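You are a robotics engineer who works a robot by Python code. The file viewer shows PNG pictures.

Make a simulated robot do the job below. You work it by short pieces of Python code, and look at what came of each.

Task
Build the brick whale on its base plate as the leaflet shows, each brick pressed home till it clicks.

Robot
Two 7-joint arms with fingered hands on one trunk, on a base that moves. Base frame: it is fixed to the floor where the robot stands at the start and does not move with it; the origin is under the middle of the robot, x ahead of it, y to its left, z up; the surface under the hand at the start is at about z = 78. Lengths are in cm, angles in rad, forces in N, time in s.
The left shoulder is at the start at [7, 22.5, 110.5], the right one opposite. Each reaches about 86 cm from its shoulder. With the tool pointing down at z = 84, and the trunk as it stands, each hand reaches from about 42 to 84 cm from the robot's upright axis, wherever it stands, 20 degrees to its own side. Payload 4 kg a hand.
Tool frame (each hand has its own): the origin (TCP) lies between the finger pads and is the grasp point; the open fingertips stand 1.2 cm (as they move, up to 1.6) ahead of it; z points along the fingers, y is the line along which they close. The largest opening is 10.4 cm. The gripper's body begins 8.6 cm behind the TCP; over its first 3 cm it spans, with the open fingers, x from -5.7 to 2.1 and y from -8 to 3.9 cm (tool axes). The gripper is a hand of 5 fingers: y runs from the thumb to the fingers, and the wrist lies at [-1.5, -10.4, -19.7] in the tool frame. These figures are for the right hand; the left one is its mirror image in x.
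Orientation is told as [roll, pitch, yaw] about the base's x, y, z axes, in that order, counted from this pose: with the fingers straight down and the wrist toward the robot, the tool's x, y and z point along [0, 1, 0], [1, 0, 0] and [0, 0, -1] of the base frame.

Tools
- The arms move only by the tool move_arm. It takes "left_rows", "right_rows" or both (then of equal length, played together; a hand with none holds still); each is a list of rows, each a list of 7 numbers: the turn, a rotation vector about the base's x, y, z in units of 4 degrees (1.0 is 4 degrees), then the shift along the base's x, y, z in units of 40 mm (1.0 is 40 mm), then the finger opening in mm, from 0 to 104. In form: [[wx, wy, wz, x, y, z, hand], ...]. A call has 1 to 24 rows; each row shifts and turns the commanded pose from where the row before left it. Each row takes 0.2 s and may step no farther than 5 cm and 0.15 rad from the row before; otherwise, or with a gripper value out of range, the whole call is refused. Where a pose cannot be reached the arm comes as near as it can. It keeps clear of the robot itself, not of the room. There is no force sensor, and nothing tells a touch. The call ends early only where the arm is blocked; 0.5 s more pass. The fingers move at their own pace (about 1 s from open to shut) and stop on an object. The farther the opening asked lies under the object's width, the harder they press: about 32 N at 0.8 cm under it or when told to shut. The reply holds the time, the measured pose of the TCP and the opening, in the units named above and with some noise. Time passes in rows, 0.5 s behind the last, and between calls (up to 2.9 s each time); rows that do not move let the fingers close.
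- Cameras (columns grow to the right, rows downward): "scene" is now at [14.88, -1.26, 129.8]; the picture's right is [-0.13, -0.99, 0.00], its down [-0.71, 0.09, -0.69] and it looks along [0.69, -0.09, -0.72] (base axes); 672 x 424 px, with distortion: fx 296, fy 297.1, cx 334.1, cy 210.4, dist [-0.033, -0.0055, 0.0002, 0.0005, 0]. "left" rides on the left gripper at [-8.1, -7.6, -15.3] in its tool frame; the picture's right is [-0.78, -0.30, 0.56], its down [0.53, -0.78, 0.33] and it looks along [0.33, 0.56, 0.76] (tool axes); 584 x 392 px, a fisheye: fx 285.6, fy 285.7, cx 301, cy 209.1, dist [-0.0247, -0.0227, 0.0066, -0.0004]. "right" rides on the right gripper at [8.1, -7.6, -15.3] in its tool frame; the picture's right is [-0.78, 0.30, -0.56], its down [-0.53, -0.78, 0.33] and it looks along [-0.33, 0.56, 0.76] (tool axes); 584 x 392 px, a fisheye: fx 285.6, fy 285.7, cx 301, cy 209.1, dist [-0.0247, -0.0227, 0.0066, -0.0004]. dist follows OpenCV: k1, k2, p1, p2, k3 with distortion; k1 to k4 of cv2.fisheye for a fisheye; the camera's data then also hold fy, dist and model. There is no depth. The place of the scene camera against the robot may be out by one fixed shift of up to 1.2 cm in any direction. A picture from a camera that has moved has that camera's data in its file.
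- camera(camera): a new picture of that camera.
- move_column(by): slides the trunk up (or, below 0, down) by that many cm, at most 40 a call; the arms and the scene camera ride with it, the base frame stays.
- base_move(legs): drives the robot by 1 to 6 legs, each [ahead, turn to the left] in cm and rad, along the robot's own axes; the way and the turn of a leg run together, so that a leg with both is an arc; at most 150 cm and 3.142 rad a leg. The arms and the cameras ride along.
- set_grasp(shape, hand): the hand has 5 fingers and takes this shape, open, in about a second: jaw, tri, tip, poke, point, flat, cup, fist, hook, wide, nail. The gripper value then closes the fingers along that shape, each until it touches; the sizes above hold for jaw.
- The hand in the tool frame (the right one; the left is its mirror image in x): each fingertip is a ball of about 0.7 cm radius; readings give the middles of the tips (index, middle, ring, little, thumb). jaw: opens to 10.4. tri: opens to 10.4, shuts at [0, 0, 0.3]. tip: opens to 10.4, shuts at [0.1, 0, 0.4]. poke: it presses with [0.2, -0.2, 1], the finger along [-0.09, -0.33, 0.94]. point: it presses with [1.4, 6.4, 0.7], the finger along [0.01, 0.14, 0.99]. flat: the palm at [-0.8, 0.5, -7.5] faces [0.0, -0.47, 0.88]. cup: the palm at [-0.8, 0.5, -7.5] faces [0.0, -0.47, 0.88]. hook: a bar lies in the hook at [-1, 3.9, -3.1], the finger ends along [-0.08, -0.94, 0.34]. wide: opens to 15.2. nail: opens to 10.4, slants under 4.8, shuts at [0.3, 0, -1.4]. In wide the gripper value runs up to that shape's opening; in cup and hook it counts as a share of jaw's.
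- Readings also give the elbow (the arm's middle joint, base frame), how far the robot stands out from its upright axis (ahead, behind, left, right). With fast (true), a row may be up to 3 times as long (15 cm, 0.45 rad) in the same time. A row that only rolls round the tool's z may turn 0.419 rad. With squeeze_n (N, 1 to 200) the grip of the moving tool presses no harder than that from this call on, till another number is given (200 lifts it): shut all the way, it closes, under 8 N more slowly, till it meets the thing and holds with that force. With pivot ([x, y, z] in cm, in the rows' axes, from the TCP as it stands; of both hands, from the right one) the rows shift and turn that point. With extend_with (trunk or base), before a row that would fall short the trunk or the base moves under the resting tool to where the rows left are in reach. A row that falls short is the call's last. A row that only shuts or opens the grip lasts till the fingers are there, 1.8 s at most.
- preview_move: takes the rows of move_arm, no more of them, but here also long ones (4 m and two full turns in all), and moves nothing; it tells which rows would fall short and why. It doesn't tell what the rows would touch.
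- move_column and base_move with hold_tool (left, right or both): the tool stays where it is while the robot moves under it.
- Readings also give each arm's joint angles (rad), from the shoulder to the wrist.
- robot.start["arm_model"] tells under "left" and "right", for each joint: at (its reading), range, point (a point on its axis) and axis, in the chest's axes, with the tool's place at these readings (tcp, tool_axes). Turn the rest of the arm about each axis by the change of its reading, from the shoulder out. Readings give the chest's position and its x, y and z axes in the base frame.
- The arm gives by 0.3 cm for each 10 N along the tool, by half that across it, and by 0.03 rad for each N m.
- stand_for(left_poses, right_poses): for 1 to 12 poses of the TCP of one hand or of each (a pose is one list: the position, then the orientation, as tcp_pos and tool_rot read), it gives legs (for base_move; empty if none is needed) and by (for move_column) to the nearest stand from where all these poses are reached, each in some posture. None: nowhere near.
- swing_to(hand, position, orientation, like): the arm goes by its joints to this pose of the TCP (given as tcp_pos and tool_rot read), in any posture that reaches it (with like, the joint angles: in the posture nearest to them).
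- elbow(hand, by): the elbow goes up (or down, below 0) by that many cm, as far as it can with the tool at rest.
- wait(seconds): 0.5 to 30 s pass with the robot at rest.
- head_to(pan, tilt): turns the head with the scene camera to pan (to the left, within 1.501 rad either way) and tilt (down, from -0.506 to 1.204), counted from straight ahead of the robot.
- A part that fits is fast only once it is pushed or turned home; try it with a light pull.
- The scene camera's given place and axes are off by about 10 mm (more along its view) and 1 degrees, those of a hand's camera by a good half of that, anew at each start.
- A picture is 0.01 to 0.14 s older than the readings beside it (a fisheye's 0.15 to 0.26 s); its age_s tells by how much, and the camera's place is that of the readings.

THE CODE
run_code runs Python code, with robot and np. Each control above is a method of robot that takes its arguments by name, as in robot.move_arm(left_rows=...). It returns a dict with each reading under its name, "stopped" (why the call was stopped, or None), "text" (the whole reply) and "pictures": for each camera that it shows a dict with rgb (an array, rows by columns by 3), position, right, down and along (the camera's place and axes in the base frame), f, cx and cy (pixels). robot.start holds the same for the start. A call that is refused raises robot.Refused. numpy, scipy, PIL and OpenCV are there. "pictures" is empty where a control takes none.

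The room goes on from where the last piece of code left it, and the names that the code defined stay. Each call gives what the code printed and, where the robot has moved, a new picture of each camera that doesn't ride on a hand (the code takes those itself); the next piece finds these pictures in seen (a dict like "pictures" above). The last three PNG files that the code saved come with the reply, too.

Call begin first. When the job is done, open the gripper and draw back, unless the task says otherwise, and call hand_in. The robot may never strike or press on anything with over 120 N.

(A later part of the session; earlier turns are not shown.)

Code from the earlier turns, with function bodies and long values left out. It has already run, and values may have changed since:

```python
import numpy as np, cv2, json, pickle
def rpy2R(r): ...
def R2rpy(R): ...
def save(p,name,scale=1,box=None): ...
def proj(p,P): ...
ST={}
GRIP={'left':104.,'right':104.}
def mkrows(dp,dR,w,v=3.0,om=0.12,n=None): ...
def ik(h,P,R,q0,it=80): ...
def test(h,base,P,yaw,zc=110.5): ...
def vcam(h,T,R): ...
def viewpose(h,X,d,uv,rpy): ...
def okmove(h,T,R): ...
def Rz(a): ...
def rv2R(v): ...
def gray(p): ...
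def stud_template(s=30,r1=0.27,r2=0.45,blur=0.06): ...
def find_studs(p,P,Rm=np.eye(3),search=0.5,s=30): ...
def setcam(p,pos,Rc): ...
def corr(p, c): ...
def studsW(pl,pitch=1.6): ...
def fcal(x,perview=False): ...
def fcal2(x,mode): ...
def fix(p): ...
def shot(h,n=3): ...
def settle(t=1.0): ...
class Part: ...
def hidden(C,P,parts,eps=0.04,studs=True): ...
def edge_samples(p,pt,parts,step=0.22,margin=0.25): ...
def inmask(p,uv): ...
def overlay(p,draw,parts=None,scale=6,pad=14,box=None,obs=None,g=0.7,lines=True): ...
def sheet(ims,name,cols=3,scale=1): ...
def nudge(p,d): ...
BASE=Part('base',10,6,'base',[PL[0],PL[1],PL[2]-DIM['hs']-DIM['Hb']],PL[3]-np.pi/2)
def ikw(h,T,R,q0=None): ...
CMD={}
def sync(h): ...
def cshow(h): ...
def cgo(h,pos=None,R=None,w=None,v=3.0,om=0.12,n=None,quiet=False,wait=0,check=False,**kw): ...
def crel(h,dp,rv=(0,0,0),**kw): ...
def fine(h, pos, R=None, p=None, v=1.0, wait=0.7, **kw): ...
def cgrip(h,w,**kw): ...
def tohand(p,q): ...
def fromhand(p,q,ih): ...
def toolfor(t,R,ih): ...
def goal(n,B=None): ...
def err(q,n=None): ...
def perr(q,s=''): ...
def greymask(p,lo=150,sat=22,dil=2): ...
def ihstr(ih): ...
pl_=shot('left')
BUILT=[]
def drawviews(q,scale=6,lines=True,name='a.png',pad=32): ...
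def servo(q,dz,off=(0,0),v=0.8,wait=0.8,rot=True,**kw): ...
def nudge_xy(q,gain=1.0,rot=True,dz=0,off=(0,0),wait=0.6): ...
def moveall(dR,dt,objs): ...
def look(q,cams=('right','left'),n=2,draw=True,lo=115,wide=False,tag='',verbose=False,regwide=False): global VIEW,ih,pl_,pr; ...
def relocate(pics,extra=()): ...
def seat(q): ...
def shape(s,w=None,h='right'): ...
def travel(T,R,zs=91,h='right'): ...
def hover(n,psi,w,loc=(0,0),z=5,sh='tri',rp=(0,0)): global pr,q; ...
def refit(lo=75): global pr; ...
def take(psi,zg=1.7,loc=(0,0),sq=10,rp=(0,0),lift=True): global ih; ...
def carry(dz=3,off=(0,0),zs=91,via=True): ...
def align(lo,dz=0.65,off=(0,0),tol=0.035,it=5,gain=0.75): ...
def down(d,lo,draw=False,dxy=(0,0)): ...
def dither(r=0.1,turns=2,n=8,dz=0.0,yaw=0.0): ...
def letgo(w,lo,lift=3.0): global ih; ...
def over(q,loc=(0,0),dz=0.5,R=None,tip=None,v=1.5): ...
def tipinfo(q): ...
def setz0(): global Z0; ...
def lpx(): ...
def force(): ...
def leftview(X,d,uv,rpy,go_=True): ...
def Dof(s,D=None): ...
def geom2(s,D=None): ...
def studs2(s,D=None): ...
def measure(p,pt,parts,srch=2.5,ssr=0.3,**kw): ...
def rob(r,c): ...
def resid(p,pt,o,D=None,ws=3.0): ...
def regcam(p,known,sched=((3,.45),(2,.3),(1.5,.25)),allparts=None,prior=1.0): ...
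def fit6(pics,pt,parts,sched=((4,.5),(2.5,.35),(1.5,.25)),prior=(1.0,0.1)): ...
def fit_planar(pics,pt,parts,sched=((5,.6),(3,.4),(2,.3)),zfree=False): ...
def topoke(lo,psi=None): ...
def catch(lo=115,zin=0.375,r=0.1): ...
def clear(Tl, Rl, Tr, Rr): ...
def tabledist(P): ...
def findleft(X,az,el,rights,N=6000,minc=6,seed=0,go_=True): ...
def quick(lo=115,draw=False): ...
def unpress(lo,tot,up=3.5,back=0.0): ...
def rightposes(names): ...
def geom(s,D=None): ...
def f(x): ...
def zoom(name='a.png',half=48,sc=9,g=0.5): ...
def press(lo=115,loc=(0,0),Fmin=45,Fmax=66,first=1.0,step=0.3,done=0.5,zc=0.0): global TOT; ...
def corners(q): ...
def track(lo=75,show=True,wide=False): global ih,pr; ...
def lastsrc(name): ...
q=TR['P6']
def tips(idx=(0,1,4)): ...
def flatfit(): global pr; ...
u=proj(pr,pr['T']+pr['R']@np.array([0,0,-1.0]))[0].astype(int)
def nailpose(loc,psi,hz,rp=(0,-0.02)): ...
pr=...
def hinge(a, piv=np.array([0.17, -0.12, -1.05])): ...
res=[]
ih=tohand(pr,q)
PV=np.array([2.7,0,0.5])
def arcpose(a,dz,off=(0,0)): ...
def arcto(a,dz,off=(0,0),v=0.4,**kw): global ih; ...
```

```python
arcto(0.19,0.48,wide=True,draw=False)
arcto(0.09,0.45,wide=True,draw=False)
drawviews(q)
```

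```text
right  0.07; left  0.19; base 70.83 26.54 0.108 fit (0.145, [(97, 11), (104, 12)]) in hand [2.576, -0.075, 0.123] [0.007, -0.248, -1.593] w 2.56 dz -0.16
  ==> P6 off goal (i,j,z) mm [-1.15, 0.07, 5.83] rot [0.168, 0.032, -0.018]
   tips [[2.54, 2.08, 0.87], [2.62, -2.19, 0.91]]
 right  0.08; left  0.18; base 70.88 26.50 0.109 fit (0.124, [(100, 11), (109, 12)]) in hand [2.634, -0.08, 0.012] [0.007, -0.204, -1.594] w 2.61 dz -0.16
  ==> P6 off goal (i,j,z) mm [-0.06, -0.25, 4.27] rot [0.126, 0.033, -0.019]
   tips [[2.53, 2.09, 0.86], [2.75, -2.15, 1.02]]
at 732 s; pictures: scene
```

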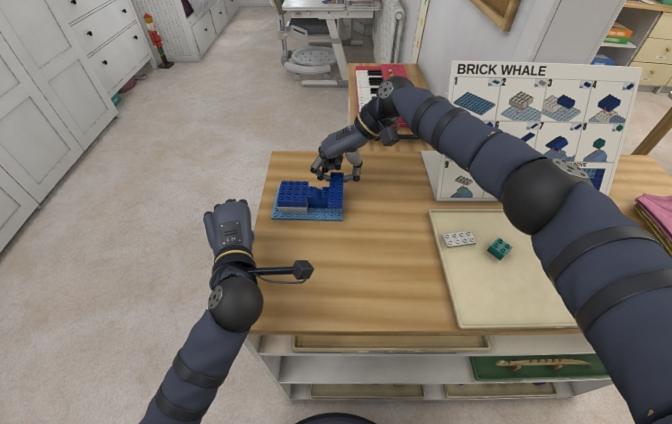

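```python
from PIL import Image
print(Image.open('a.png').size)
drawviews(q,scale=5,name='c.png',pad=25); print(Image.open('c.png').size); print(corners(q).round(1))
```

```text
(2042, 1026)
(1598, 785)
[-1.  -0.5  1.   1.5  3.   3.5  5.   5.5  7.   7.5  9.   9.5]
at 732 s; pictures: c.png
```

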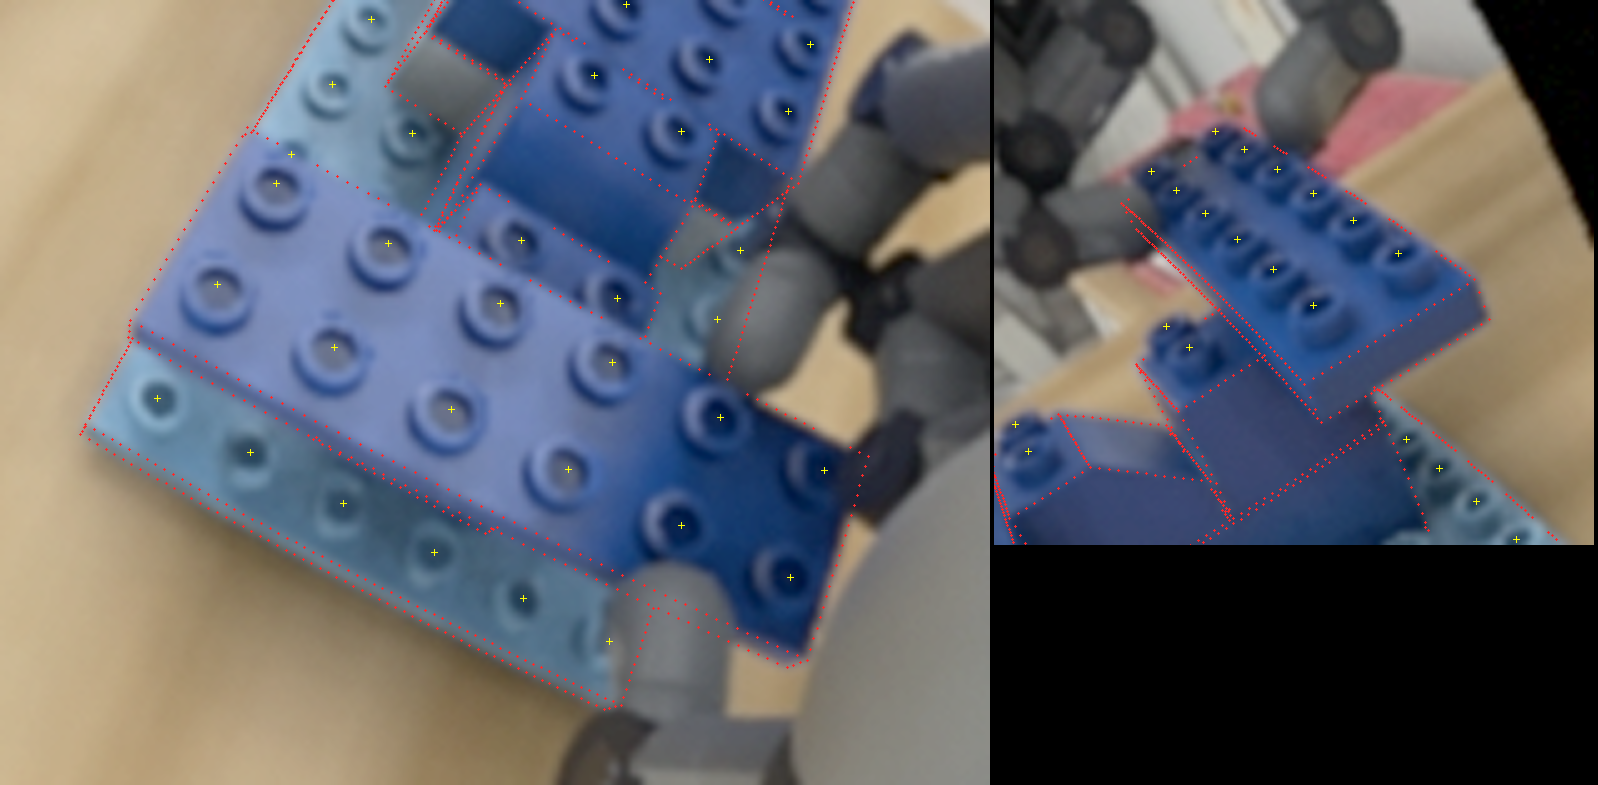

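```python
def turnabout(X,rv,v=0.2):
    dR=rv2R(BASE.R@np.asarray(rv,float)); dT=dR@(pr['T']-X)-(pr['T']-X)
    crel('right',dT,BASE.R@np.asarray(rv,float),v=v,om=0.02,wait=0.6,quiet=True)
setz0()
turnabout(q.W([-0.8,0.8,0]),[0,-0.033,0.019]); look(q,draw=False); print(tips((0,4)).tolist())
arcto(0.06,0.33,draw=False)
arcto(0.0,0.33,draw=False); print(corners(q).round(1),force())
drawviews(q,scale=5,name='c.png',pad=25)
```

```text
right  0.07; left  0.18; base 70.86 26.60 0.111 fit (0.138, [(92, 10), (110, 12)]) in hand [2.564, -0.074, 0.041] [-0.034, -0.211, -1.582] w 2.61 dz -0.11
  ==> P6 off goal (i,j,z) mm [-0.41, -0.13, 4.73] rot [0.133, -0.038, 0.006]
[[2.52, 2.03, 0.85], [2.68, -2.14, 0.92]]
 right  0.08; left  0.18; base 70.98 26.48 0.117 fit (0.11, [(112, 11), (107, 7)]) in hand [2.656, -0.08, -0.207] [-0.039, -0.118, -1.584] w 2.61 dz -0.16
  ==> P6 off goal (i,j,z) mm [-0.08, -0.09, 3.86] rot [0.039, -0.041, 0.0]
   tips [[2.49, 2.04, 0.83], [2.64, -2.13, 0.9]]
 right  0.08; left  0.18; base 70.95 26.47 0.117 fit (0.127, [(112, 12), (104, 4)]) in hand [2.654, -0.075, -0.241] [-0.031, -0.083, -1.577] w 2.54 dz -0.08
  ==> P6 off goal (i,j,z) mm [-0.2, 0.01, 3.37] rot [0.005, -0.033, 0.008]
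   tips [[2.48, 2.02, 0.87], [2.58, -2.15, 0.97]]
[3.4 2.9 3.5 3.  3.6 3.1 3.7 3.1 3.8 3.2 3.8 3.3] 2.517248735780697
at 736 s; pictures: scene, c.png
```

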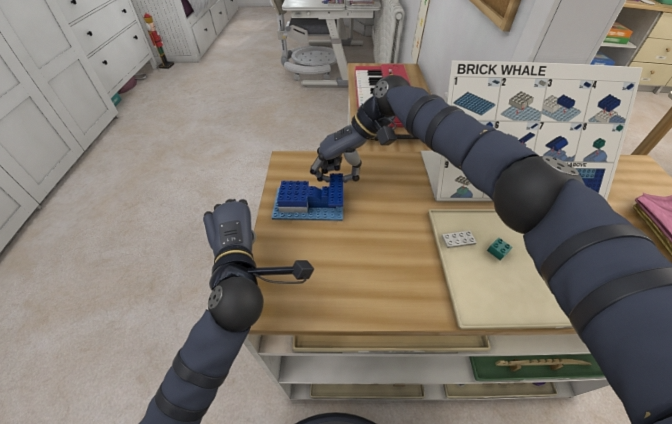

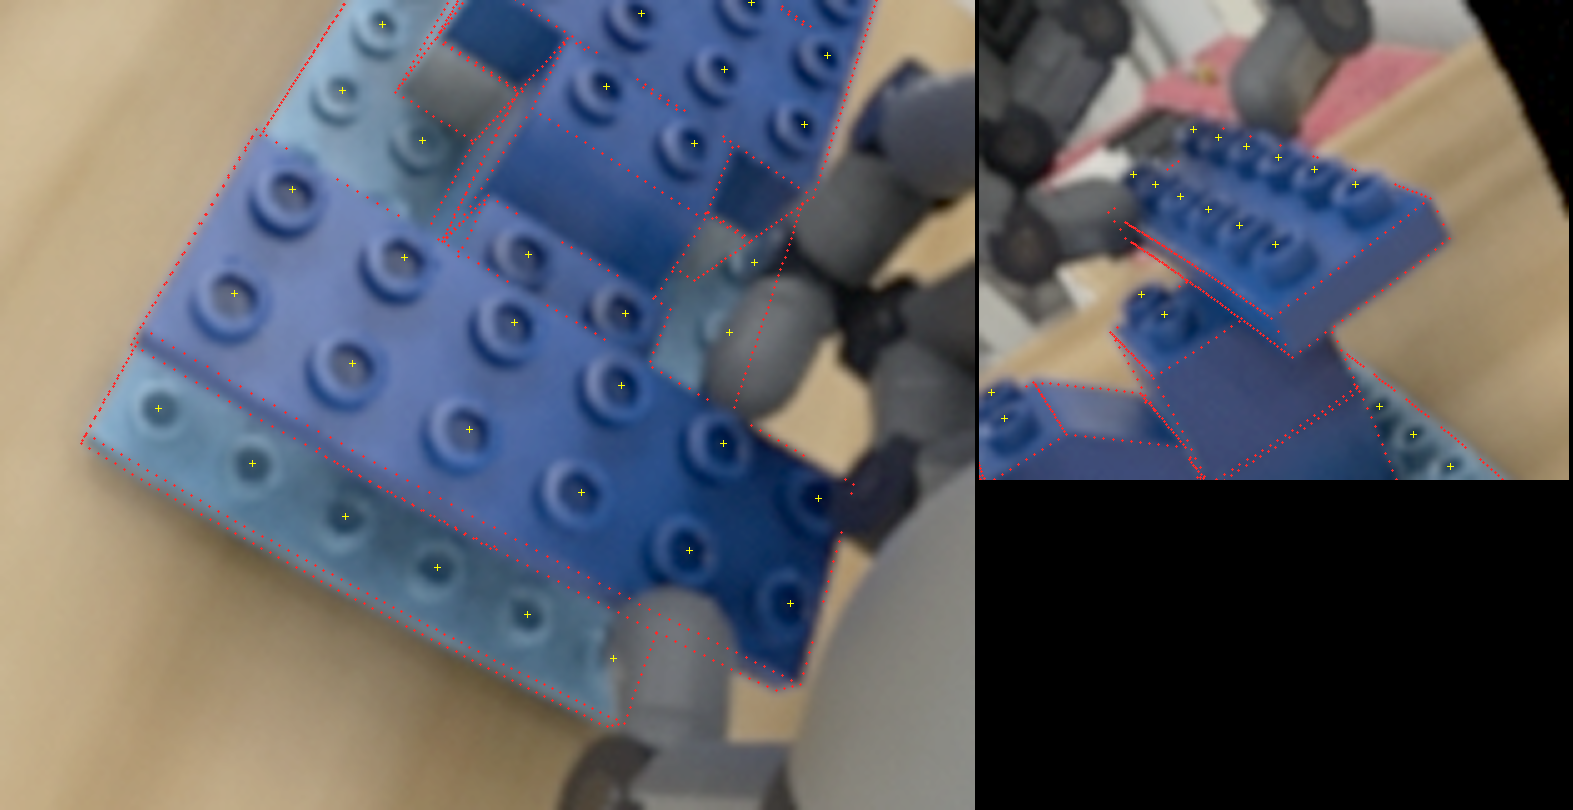

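```python
print(ST['left_shape'],GRIP,ST['left_fingertips'],CMD['left'][0],R2rpy(CMD['left'][1]))
def ltipw(): return pl_['T']+pl_['R']@np.array(ST['left_fingertips'][0])
def ltip(): return (q.R.T@(ltipw()-q.t)-[0,0,q.h()]).round(2)
Rl=Rz(0.0)@rpy2R([0,-0.78,0]); tipL=np.array([-0.2,0.0,0.3])
X=q.W([0,0.8,q.h()]); print(X,q.h())
for psl in (-0.3,0,0.2):
    Rl=Rz(psl)@rpy2R([0,-0.78,0]); Tl=X+[0,0,0.5]-Rl@tipL
    print(psl,clear(Tl,Rl,pr['T'],pr['R']), 'camL',(Tl+Rl@[-8.1,-7.6,-15.3]).round(1),'wrist',(Tl+Rl@[1.5,-10.4,-19.7]).round(1))
    p,Rc=CMD['left']
    print(robot.preview_move(left_rows=mkrows(Tl-p,Rl@Rc.T,GRIP['left'],5,0.15)[:24])['text'][:400])
print('camR',pr['position'])
```

```text
poke {'left': 0.0, 'right': 0.0} [[-0.19, 0.09, 0.36], [0.95, -0.28, -4.72], [2.46, -0.74, -5.6], [3.66, -0.79, -6.23], [-0.66, -0.29, -4.12]] [60.39 37.35 84.01] [ 0.07 -0.78  0.39]
[71.6  20.95 83.53] 0.64
-0.3 {'cam': 9.2, 'knuckle': 0.2, 'knuckle2': 3.1, 'tip': 0.4, 'idx': 0.4} camL [53.6 18.2 89.8] wrist [51.6 28.9 90.9]
every row is in reach
left fingertips at the last pose, as now bent (base frame): [[71.6, 20.9, 84.1], [68.3, 23.1, 87.3], [67.9, 24.9, 87.7], [67.8, 26.2, 88.0], [68.2, 21.5, 86.9]]
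0 {'cam': 7.7, 'knuckle': 0.0, 'knuckle2': 4.0, 'tip': 1.5, 'idx': 0.9} camL [55.2 13.  89.8] wrist [50.1 22.6 90.9]
every row is in reach
left fingertips at the last pose, as now bent (base frame): [[71.6, 20.9, 84.0], [67.8, 22.0, 87.3], [66.9, 23.6, 87.7], [66.4, 24.8, 88.0], [68.2, 20.5, 86.9]]
0.2 {'cam': 6.5, 'knuckle': 0.2, 'knuckle2': 4.9, 'tip': 2.1, 'idx': 1.3} camL [57.1 10.  89.8] wrist [50.2 18.3 90.9]
every row is in reach
left fingertips at the last pose, as now bent (base frame): [[71.6, 20.9, 84.0], [67.7, 21.3, 87.3], [66.4, 22.7, 87.7], [65.7, 23.7, 88.0], [68.4, 19.9, 86.9]]
camR [68.15 11.99 99.09]
at 736 s; pictures: scene
```

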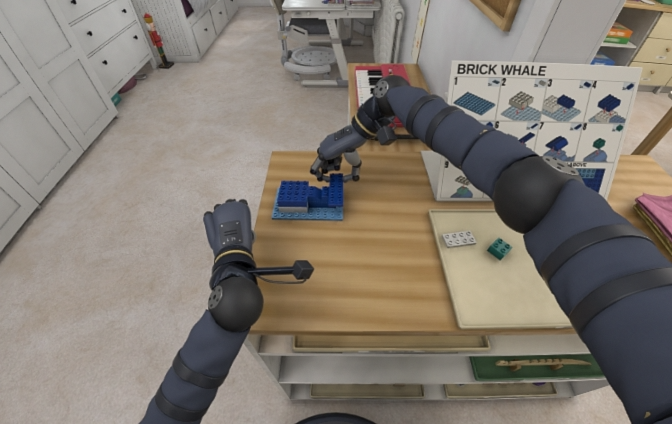

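```python
cgrip('left',104,squeeze_n=200); settle(0.5)
tipL=np.array(ST['left_fingertips'][0]); Rl=Rz(0.05)@rpy2R([0,-0.80,0])
Tl=X+[0,0,0.62]-Rl@tipL
crel('left',[0,0,4],v=2,quiet=True)
cgo('left',Tl+[-3.5,0,2.5],Rl,v=2.5,check=True,wait=0.7)
look(q,regwide=True,draw=False); print(ltip(),corners(q).round(1))
ps=shot('scene',2)
from PIL import Image
u=proj(ps,X)[0].astype(int)
sheet([overlay(ps,[q],scale=5,box=(u[0]-70,u[1]-80,u[0]+70,u[1]+60),lines=False)],'b.png',1)
save(np.vstack([cv2.resize(p['rgb'],None,fx=2,fy=2,interpolation=cv2.INTER_CUBIC) for p in VIEW]),'c.png')
```

```text
width 0.0 [[-0.19, 0.09, 0.36], [0.95, -0.28, -4.72], [2.46, -0.74, -5.6], [3.66, -0.79, -6.23], [-0.66, -0.29, -4.12]]
left at [67.6  20.9  86.92] [-0.001, -0.805, 0.046] | off cmd [-0.17 -0.22  0.08] [-0.0, -0.005, -0.005] w 0.0 q [0.4, 0.2, -0.8, 2.0, -0.6, -1.0, 0.9]
 right  0.10; left  0.10; base 70.98 26.39 0.127 fit (0.146, [(94, 12), (98, 11)]) in hand [2.634, -0.067, -0.241] [-0.021, -0.066, -1.567] w 2.53 dz -0.13
  ==> P6 off goal (i,j,z) mm [-0.51, 0.15, 2.96] rot [-0.014, -0.021, 0.01]
[-3.85  1.04  3.18] [3.7 3.3 3.5 3.1 3.2 2.9 3.  2.7 2.8 2.5 2.6 2.2]
Traceback (most recent call last):
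  File "code119", line 7, in <module>
    ps=shot('scene',2)
KeyError: 'scene_tcp_pos'
at 746 s; pictures: scene
```

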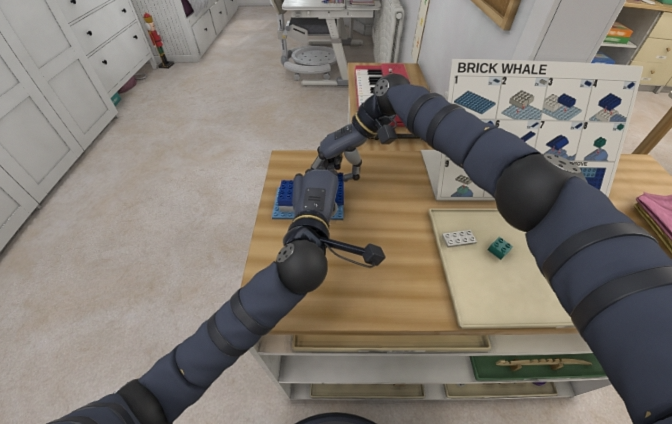

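```python
def both(name='c.png'):
    ims=[]
    for p in VIEW:
        im=cv2.resize(p['rgb'],None,fx=2.4,fy=2.4,interpolation=cv2.INTER_CUBIC).copy()
        X_=ltipw(); u=proj(p,X_)[0]; d=np.linalg.norm(X_-p['position']); r=0.72/d*286
        cv2.circle(im,tuple(((u+0.5)*2.4-0.5).round().astype(int).tolist()),int(r*2.4),(255,255,0),1)
        ims.append(im)
    save(np.vstack(ims),name)
both()
```

```text
at 746 s; pictures: c.png
```

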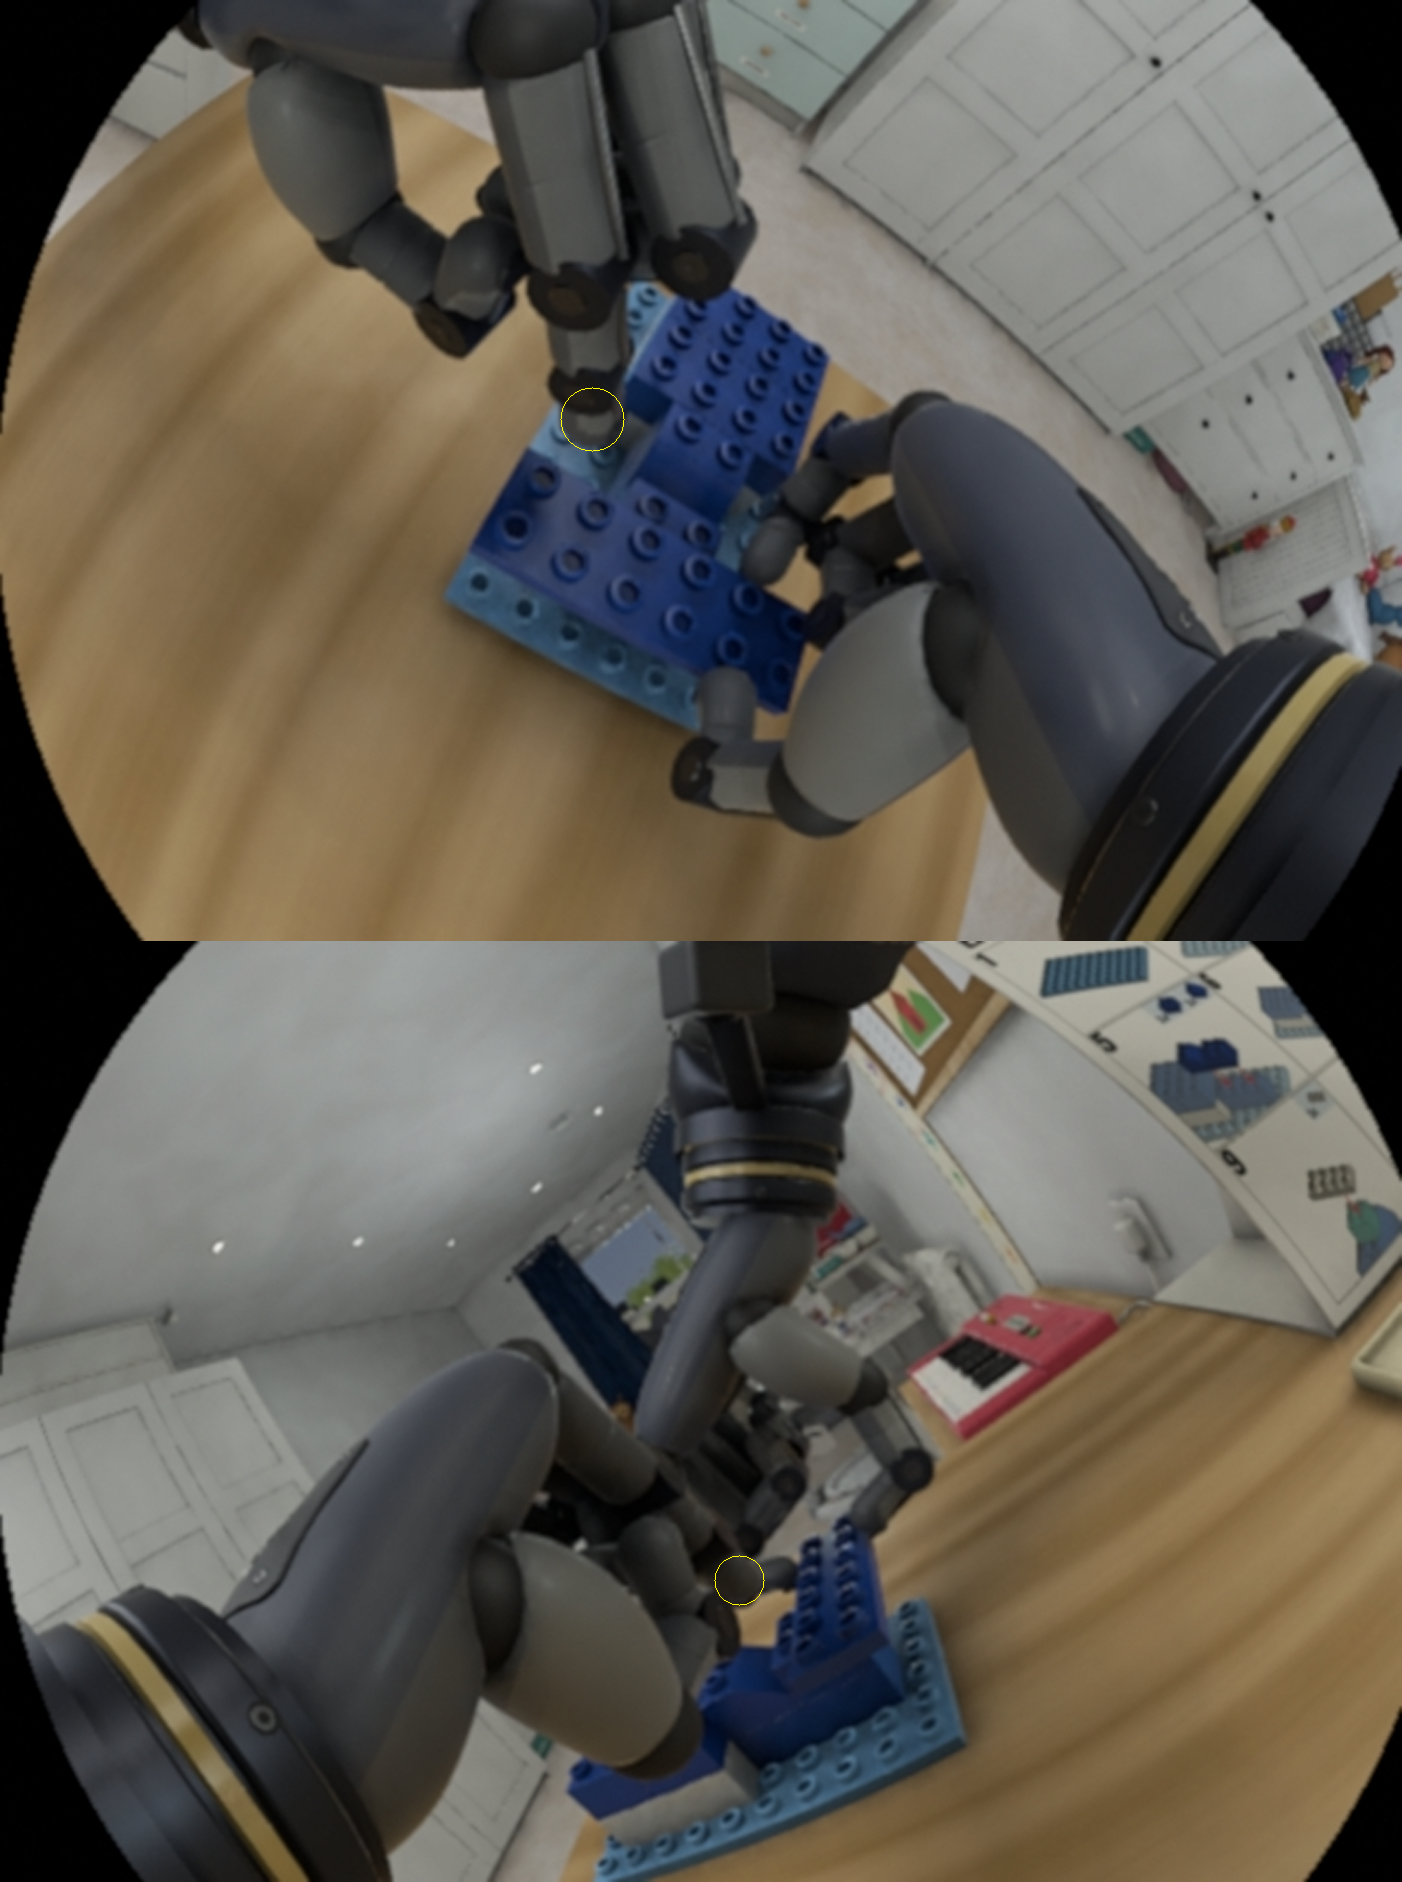

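```python
def lover(loc,dz,v=0.8):
    X_=q.W([loc[0],loc[1],q.h()])+[0,0,dz]
    cgo('left',CMD['left'][0]+X_-ltipw(),v=v,wait=0.6,quiet=True)
lover((-1.2,0.8),1.6); look(q,draw=False); print(ltip(),corners(q).round(1))
lover((0,0.8),1.05,v=0.4); look(q,draw=False); print(ltip(),corners(q).round(1))
both()
```

```text
right  0.10; left  0.08; base 70.94 26.44 0.128 fit (0.223, [(88, 10), (101, 10)]) in hand [2.652, -0.088, -0.288] [-0.014, -0.069, -1.565] w 2.53 dz -0.15
  ==> P6 off goal (i,j,z) mm [-0.4, 0.07, 3.23] rot [-0.011, -0.013, 0.011]
[-1.09  0.95  1.53] [3.8 3.6 3.6 3.4 3.4 3.2 3.2 3.  3.1 2.9 2.9 2.7]
 right  0.08; left  0.11; base 70.97 26.46 0.128 fit (0.224, [(77, 9), (94, 7)]) in hand [2.618, -0.048, -0.175] [-0.007, -0.075, -1.562] w 2.53 dz -0.03
  ==> P6 off goal (i,j,z) mm [-0.57, 0.12, 3.31] rot [-0.006, -0.008, 0.015]
[0.01 0.76 0.93] [3.6 3.5 3.5 3.4 3.4 3.3 3.3 3.2 3.2 3.1 3.1 3. ]
at 749 s; pictures: scene, c.png
```

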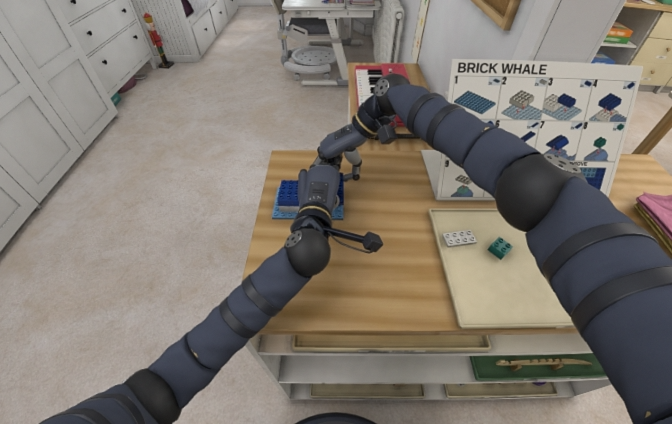

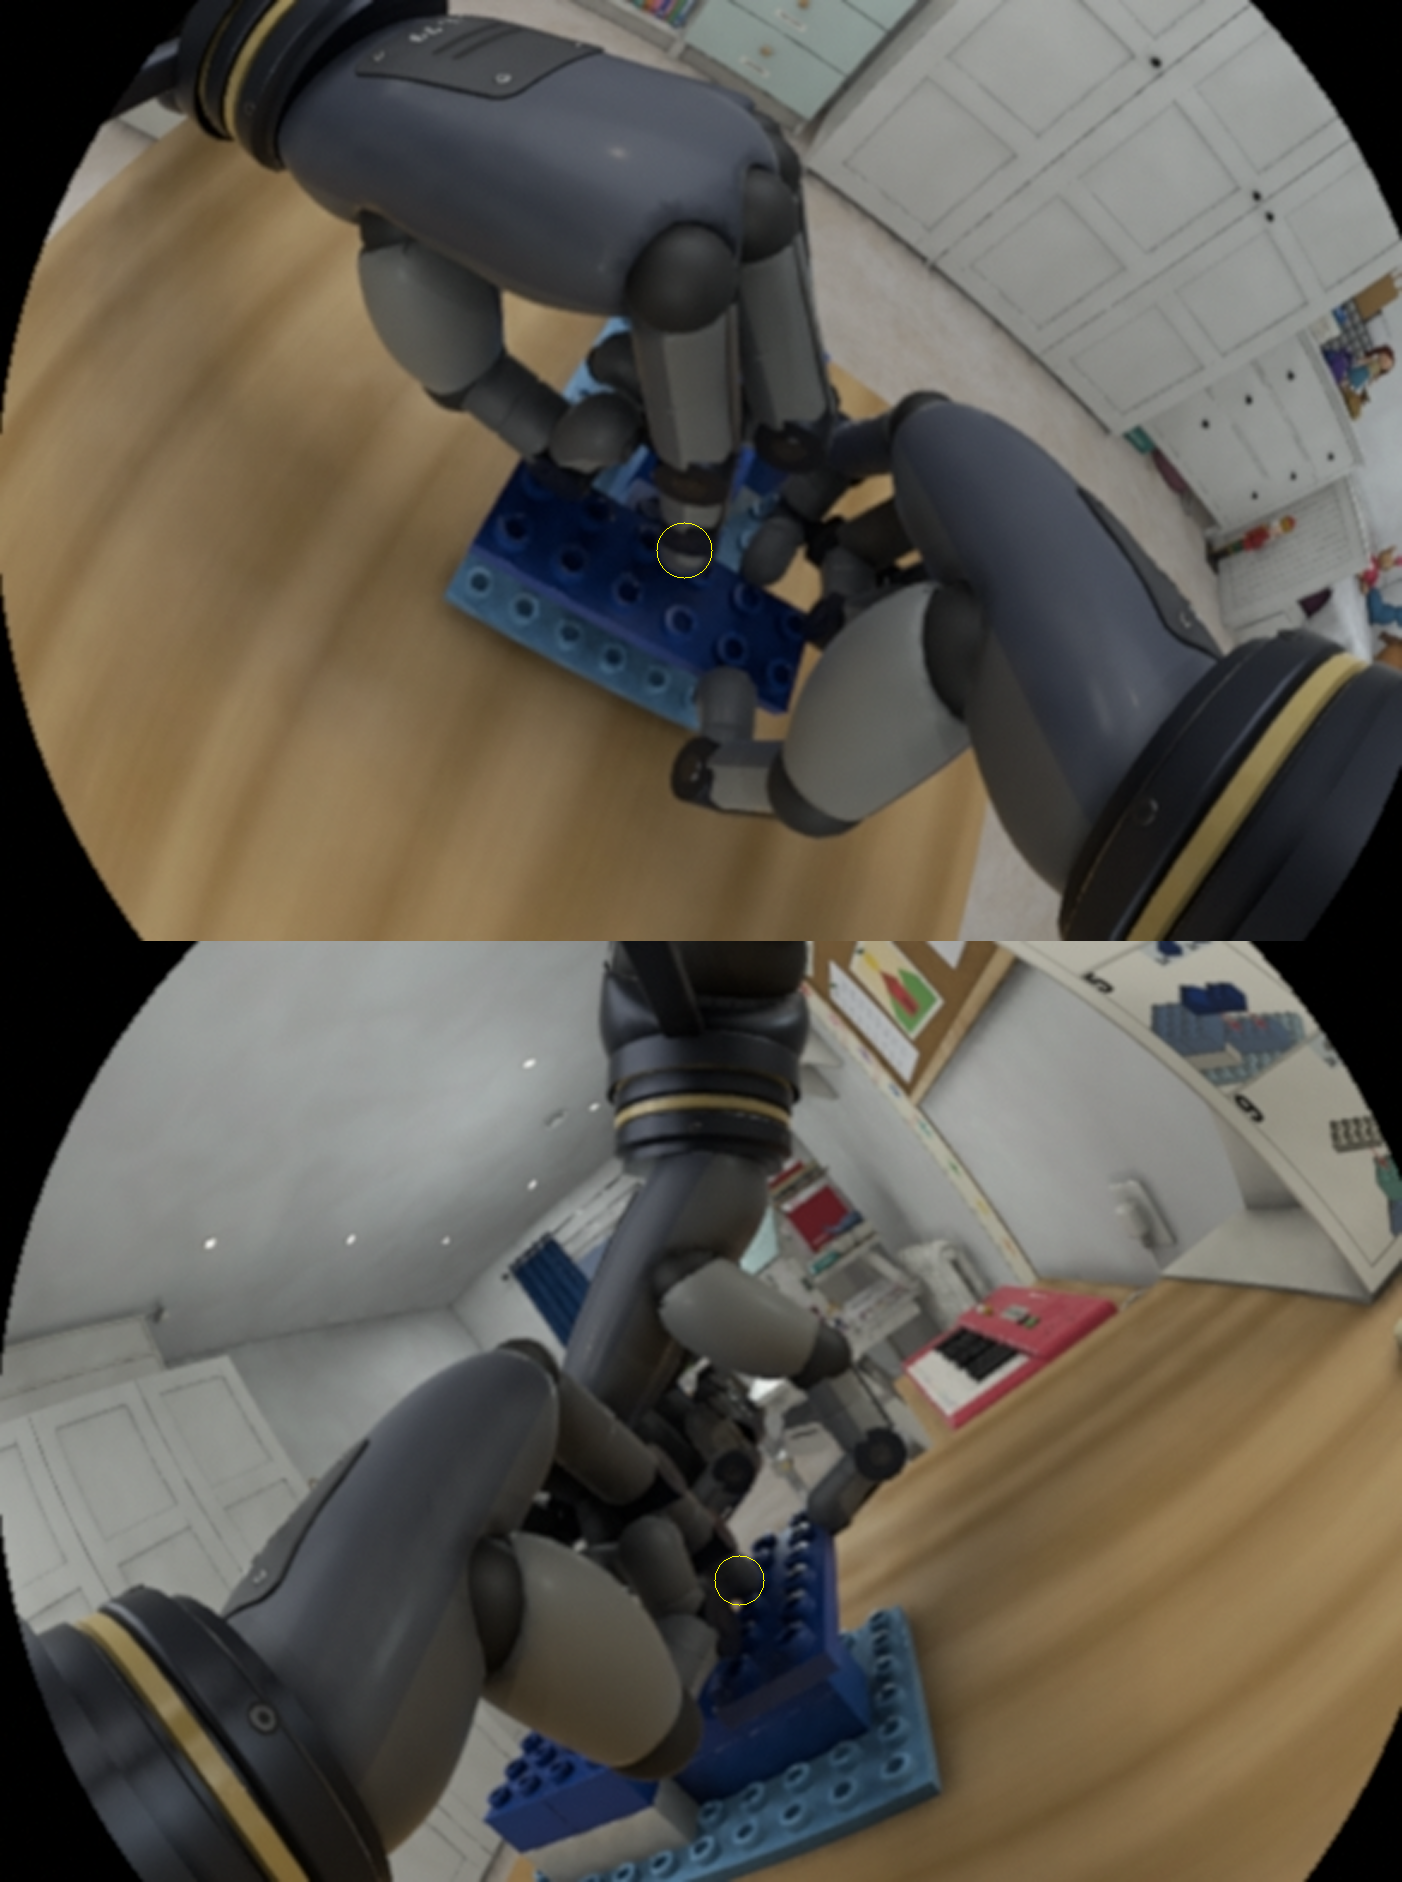

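```python
from scipy.optimize import least_squares
def tri2(uvs):
    s=least_squares(lambda X:np.concatenate([proj(p,X)[0]-np.array(u) for p,u in zip(VIEW,uvs)]),q.t+[0,0,3]); return s.x,s.fun.round(1)
Xk,r_=tri2([(568/2.4,470/2.4),(710/2.4,(1632-941)/2.4)]); print('knuckle in plate',(q.R.T@(Xk-q.t)-[0,0,q.h()]).round(2),r_)
ZL=pl_['T'][2]-CMD['left'][0][2]; print(ZL)
def lstep(d,dxy=(0,0)):
    crel('left',[dxy[0],dxy[1],-d],v=0.15,wait=0.5,quiet=True); look(q,draw=False)
    print('   ltip',ltip(),'give %.2f'%(pl_['T'][2]-CMD['left'][0][2]-ZL),ST['left_fingertips'][0],corners(q)[[1,5,7,11,4,6]].round(1))
lstep(0.25); LT=0.25
```

```text
knuckle in plate [-3.57  0.81  1.34] [ 0.  -0.1  0.1 -0. ]
-0.0836363465589045
 right  0.12; left  0.09; base 71.01 26.41 0.125 fit (0.212, [(86, 9), (88, 6)]) in hand [2.615, -0.044, -0.175] [-0.009, -0.074, -1.563] w 2.53 dz -0.03
  ==> P6 off goal (i,j,z) mm [-0.64, 0.13, 3.29] rot [-0.008, -0.01, 0.019]
   ltip [0.15 0.7  0.81] give 0.10 [-0.23, 0.2, 0.43] [3.6 3.3 3.1 2.9 3.4 3.3]
at 750 s; pictures: scene
```

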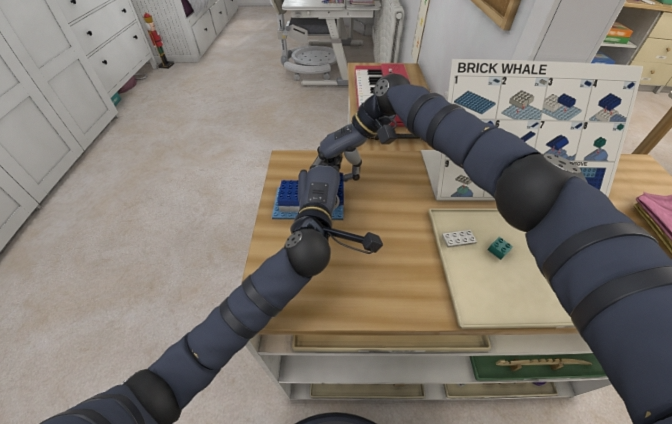

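```python
crel('left',[-0.3,0,0.9],v=0.4,wait=0.5,quiet=True)
tipL=np.array([-0.19,0.09,0.36]); p,Rc=CMD['left']; Xt=p+Rc@tipL
Rl=Rz(0.28)@rpy2R([0,-0.60,0])
cgo('left',Xt-Rl@tipL,Rl,om=0.05,check=True,wait=0.6)
look(q,draw=False,regwide=True); print(ltip(),corners(q)[[1,5,7,11,4,6]].round(1))
lover((0,0.8),1.15,v=0.4); look(q,draw=False); print(ltip(),corners(q)[[1,5,7,11,4,6]].round(1))
both()
```

```text
left at [70.93 20.98 85.39] [-0.001, -0.601, 0.273] | off cmd [-0.26 -0.11 -0.06] [-0.001, -0.001, -0.008] w 0.0 q [0.5, 0.1, -0.9, 1.8, -0.6, -1.4, 1.0]
 right  0.10; left  0.11; base 70.94 26.40 0.127 fit (0.338, [(61, 10), (78, 12)]) in hand [2.598, -0.058, -0.158] [-0.007, -0.082, -1.568] w 2.53 dz -0.04
  ==> P6 off goal (i,j,z) mm [-0.37, 0.37, 3.03] rot [-0.001, -0.008, 0.009]
[-0.53  0.64  1.65] [3.  3.  3.  2.9 3.1 3.1]
 right  0.06; left  0.10; base 70.96 26.39 0.127 fit (0.346, [(74, 8), (66, 10)]) in hand [2.668, -0.133, -0.314] [-0.0, -0.076, -1.567] w 2.53 dz -0.17
  ==> P6 off goal (i,j,z) mm [-0.04, -0.12, 3.28] rot [-0.003, -0.002, 0.01]
[0.09 0.82 1.1 ] [3.4 3.3 3.2 3.1 3.3 3.3]
at 756 s; pictures: scene, c.png
```

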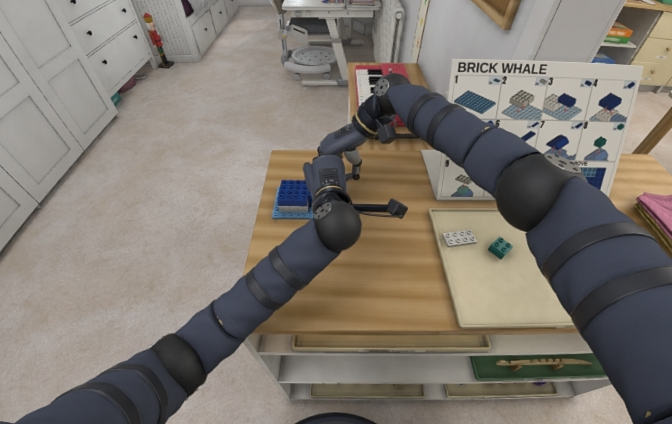

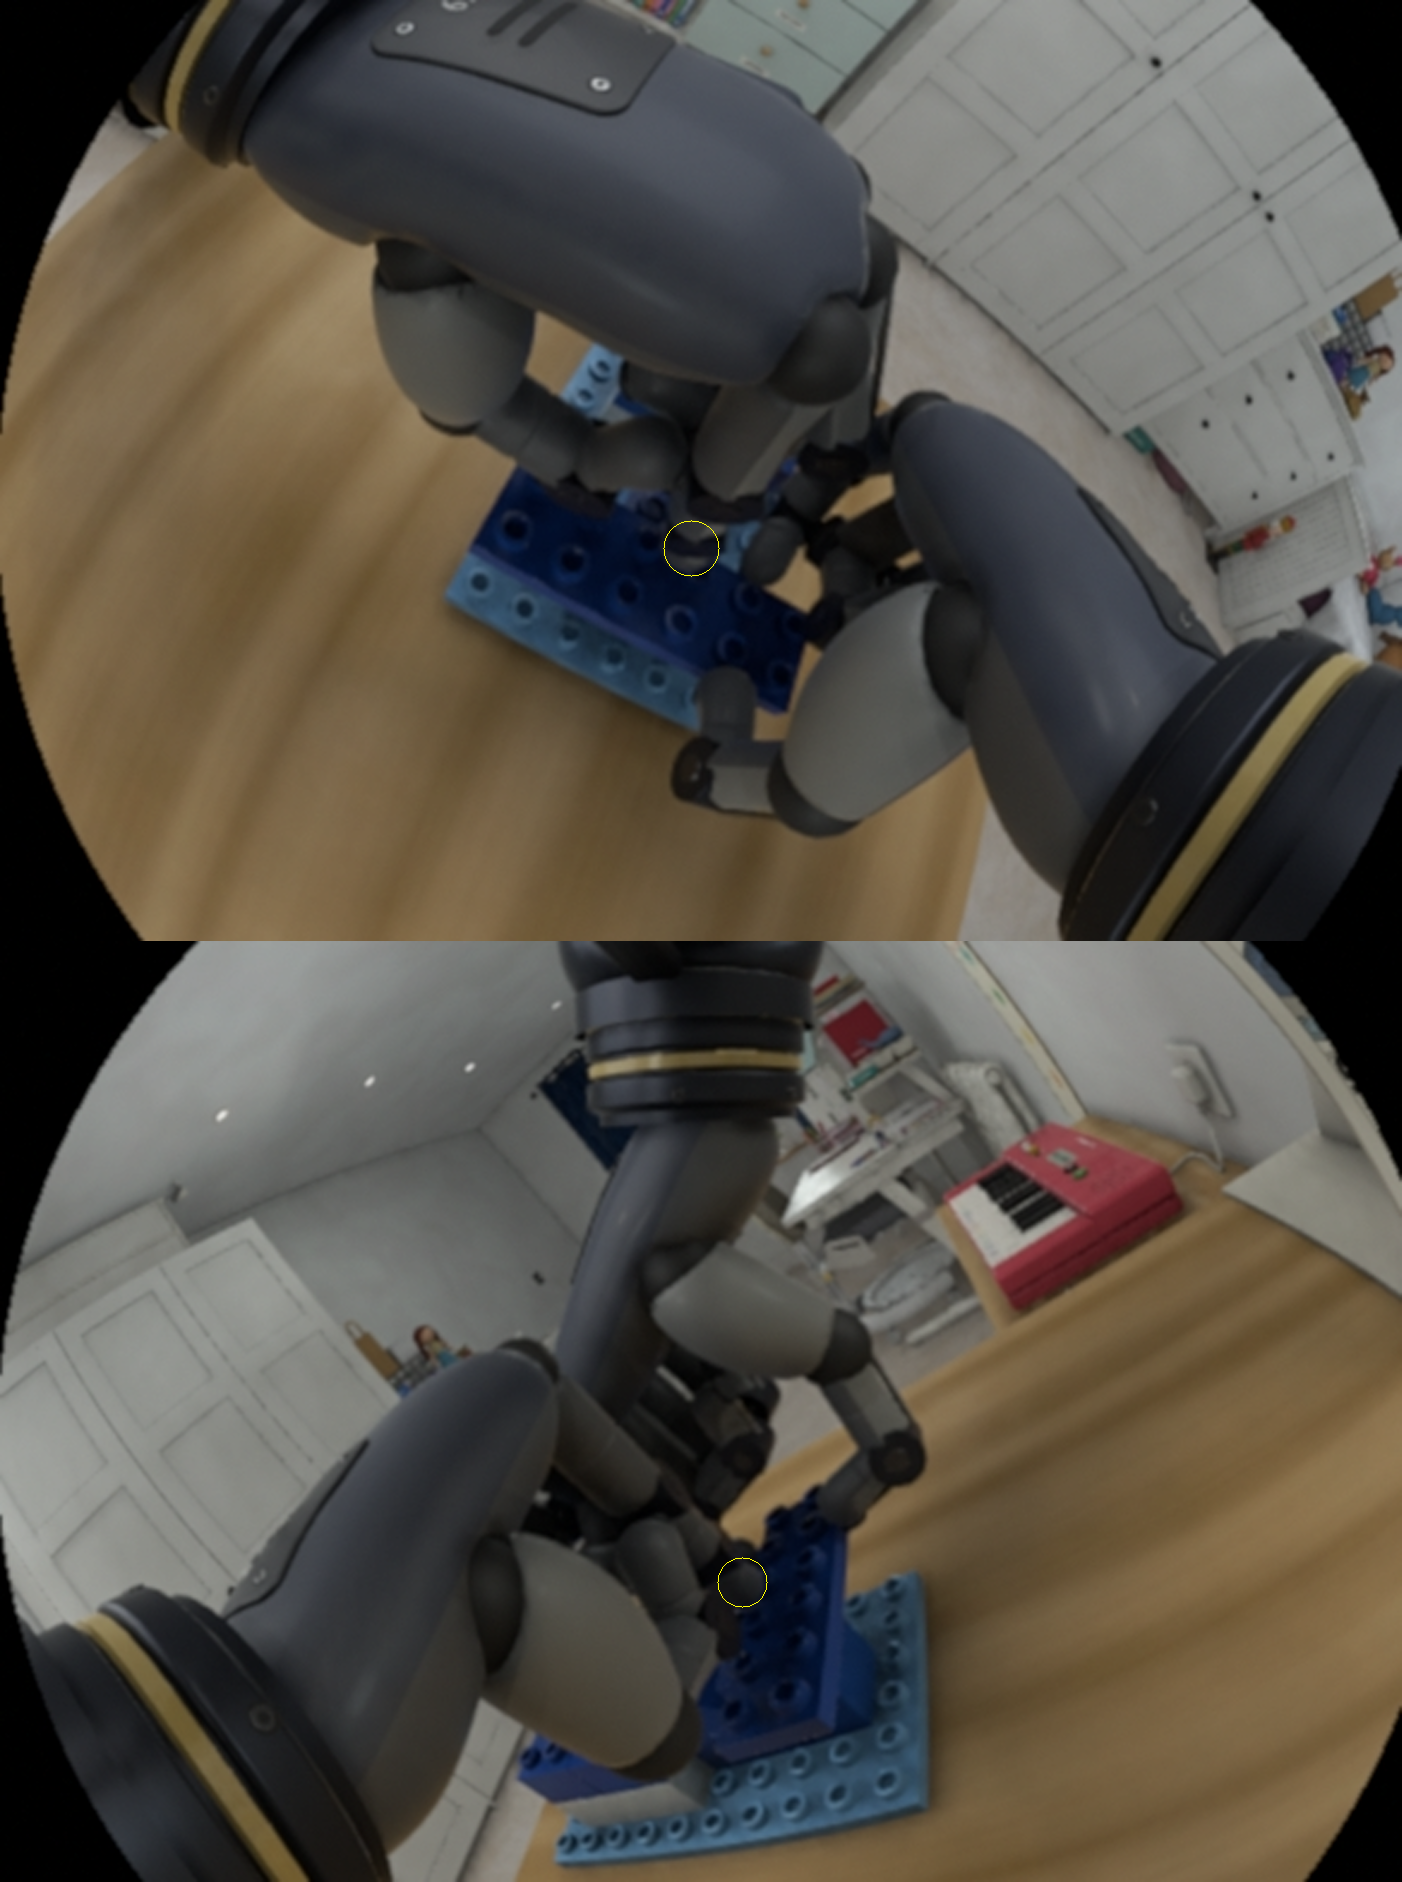

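```python
ZL=-0.08; print(pl_['T'][2]-CMD['left'][0][2]); LT=0
for k in range(3):
    lstep(0.3); LT+=0.3
    if corners(q)[[5,7]].mean()<2.0: break
drawviews(q,scale=5,name='b.png',pad=25)
```

```text
-0.09198740540099948
 right  0.06; left  0.10; base 70.90 26.40 0.128 fit (0.351, [(77, 9), (76, 8)]) in hand [2.661, -0.133, -0.305] [-0.003, -0.079, -1.563] w 2.53 dz -0.16
  ==> P6 off goal (i,j,z) mm [-0.01, 0.03, 3.33] rot [-0.002, -0.004, 0.013]
   ltip [0.07 0.86 0.84] give 0.08 [-0.31, -0.07, 0.27] [3.4 3.3 3.3 3.2 3.4 3.3]
 right  0.08; left  0.10; base 70.99 26.39 0.128 fit (0.406, [(60, 7), (81, 9)]) in hand [2.623, -0.124, -0.351] [-0.018, -0.074, -1.567] w 2.51 dz -0.23
  ==> P6 off goal (i,j,z) mm [-0.08, 0.11, 3.08] rot [-0.007, -0.02, 0.008]
   ltip [0.33 1.01 0.78] give 0.21 [-0.21, 0.34, 0.46] [3.2 3.  2.9 2.6 3.3 3.2]
 right  0.09; left  0.10; base 71.01 26.45 0.130 fit (0.343, [(85, 8), (78, 8)]) in hand [2.528, -0.092, -0.078] [-0.012, -0.12, -1.562] w 2.48 dz -0.12
  ==> P6 off goal (i,j,z) mm [-0.36, 0.31, 1.35] rot [0.041, -0.019, 0.011]
   ltip [0.16 1.04 0.78] give 0.35 [-0.16, 0.09, 0.31] [-0.4  0.9  1.5  2.8  1.2  1.8]
at 760 s; pictures: scene, b.png
```

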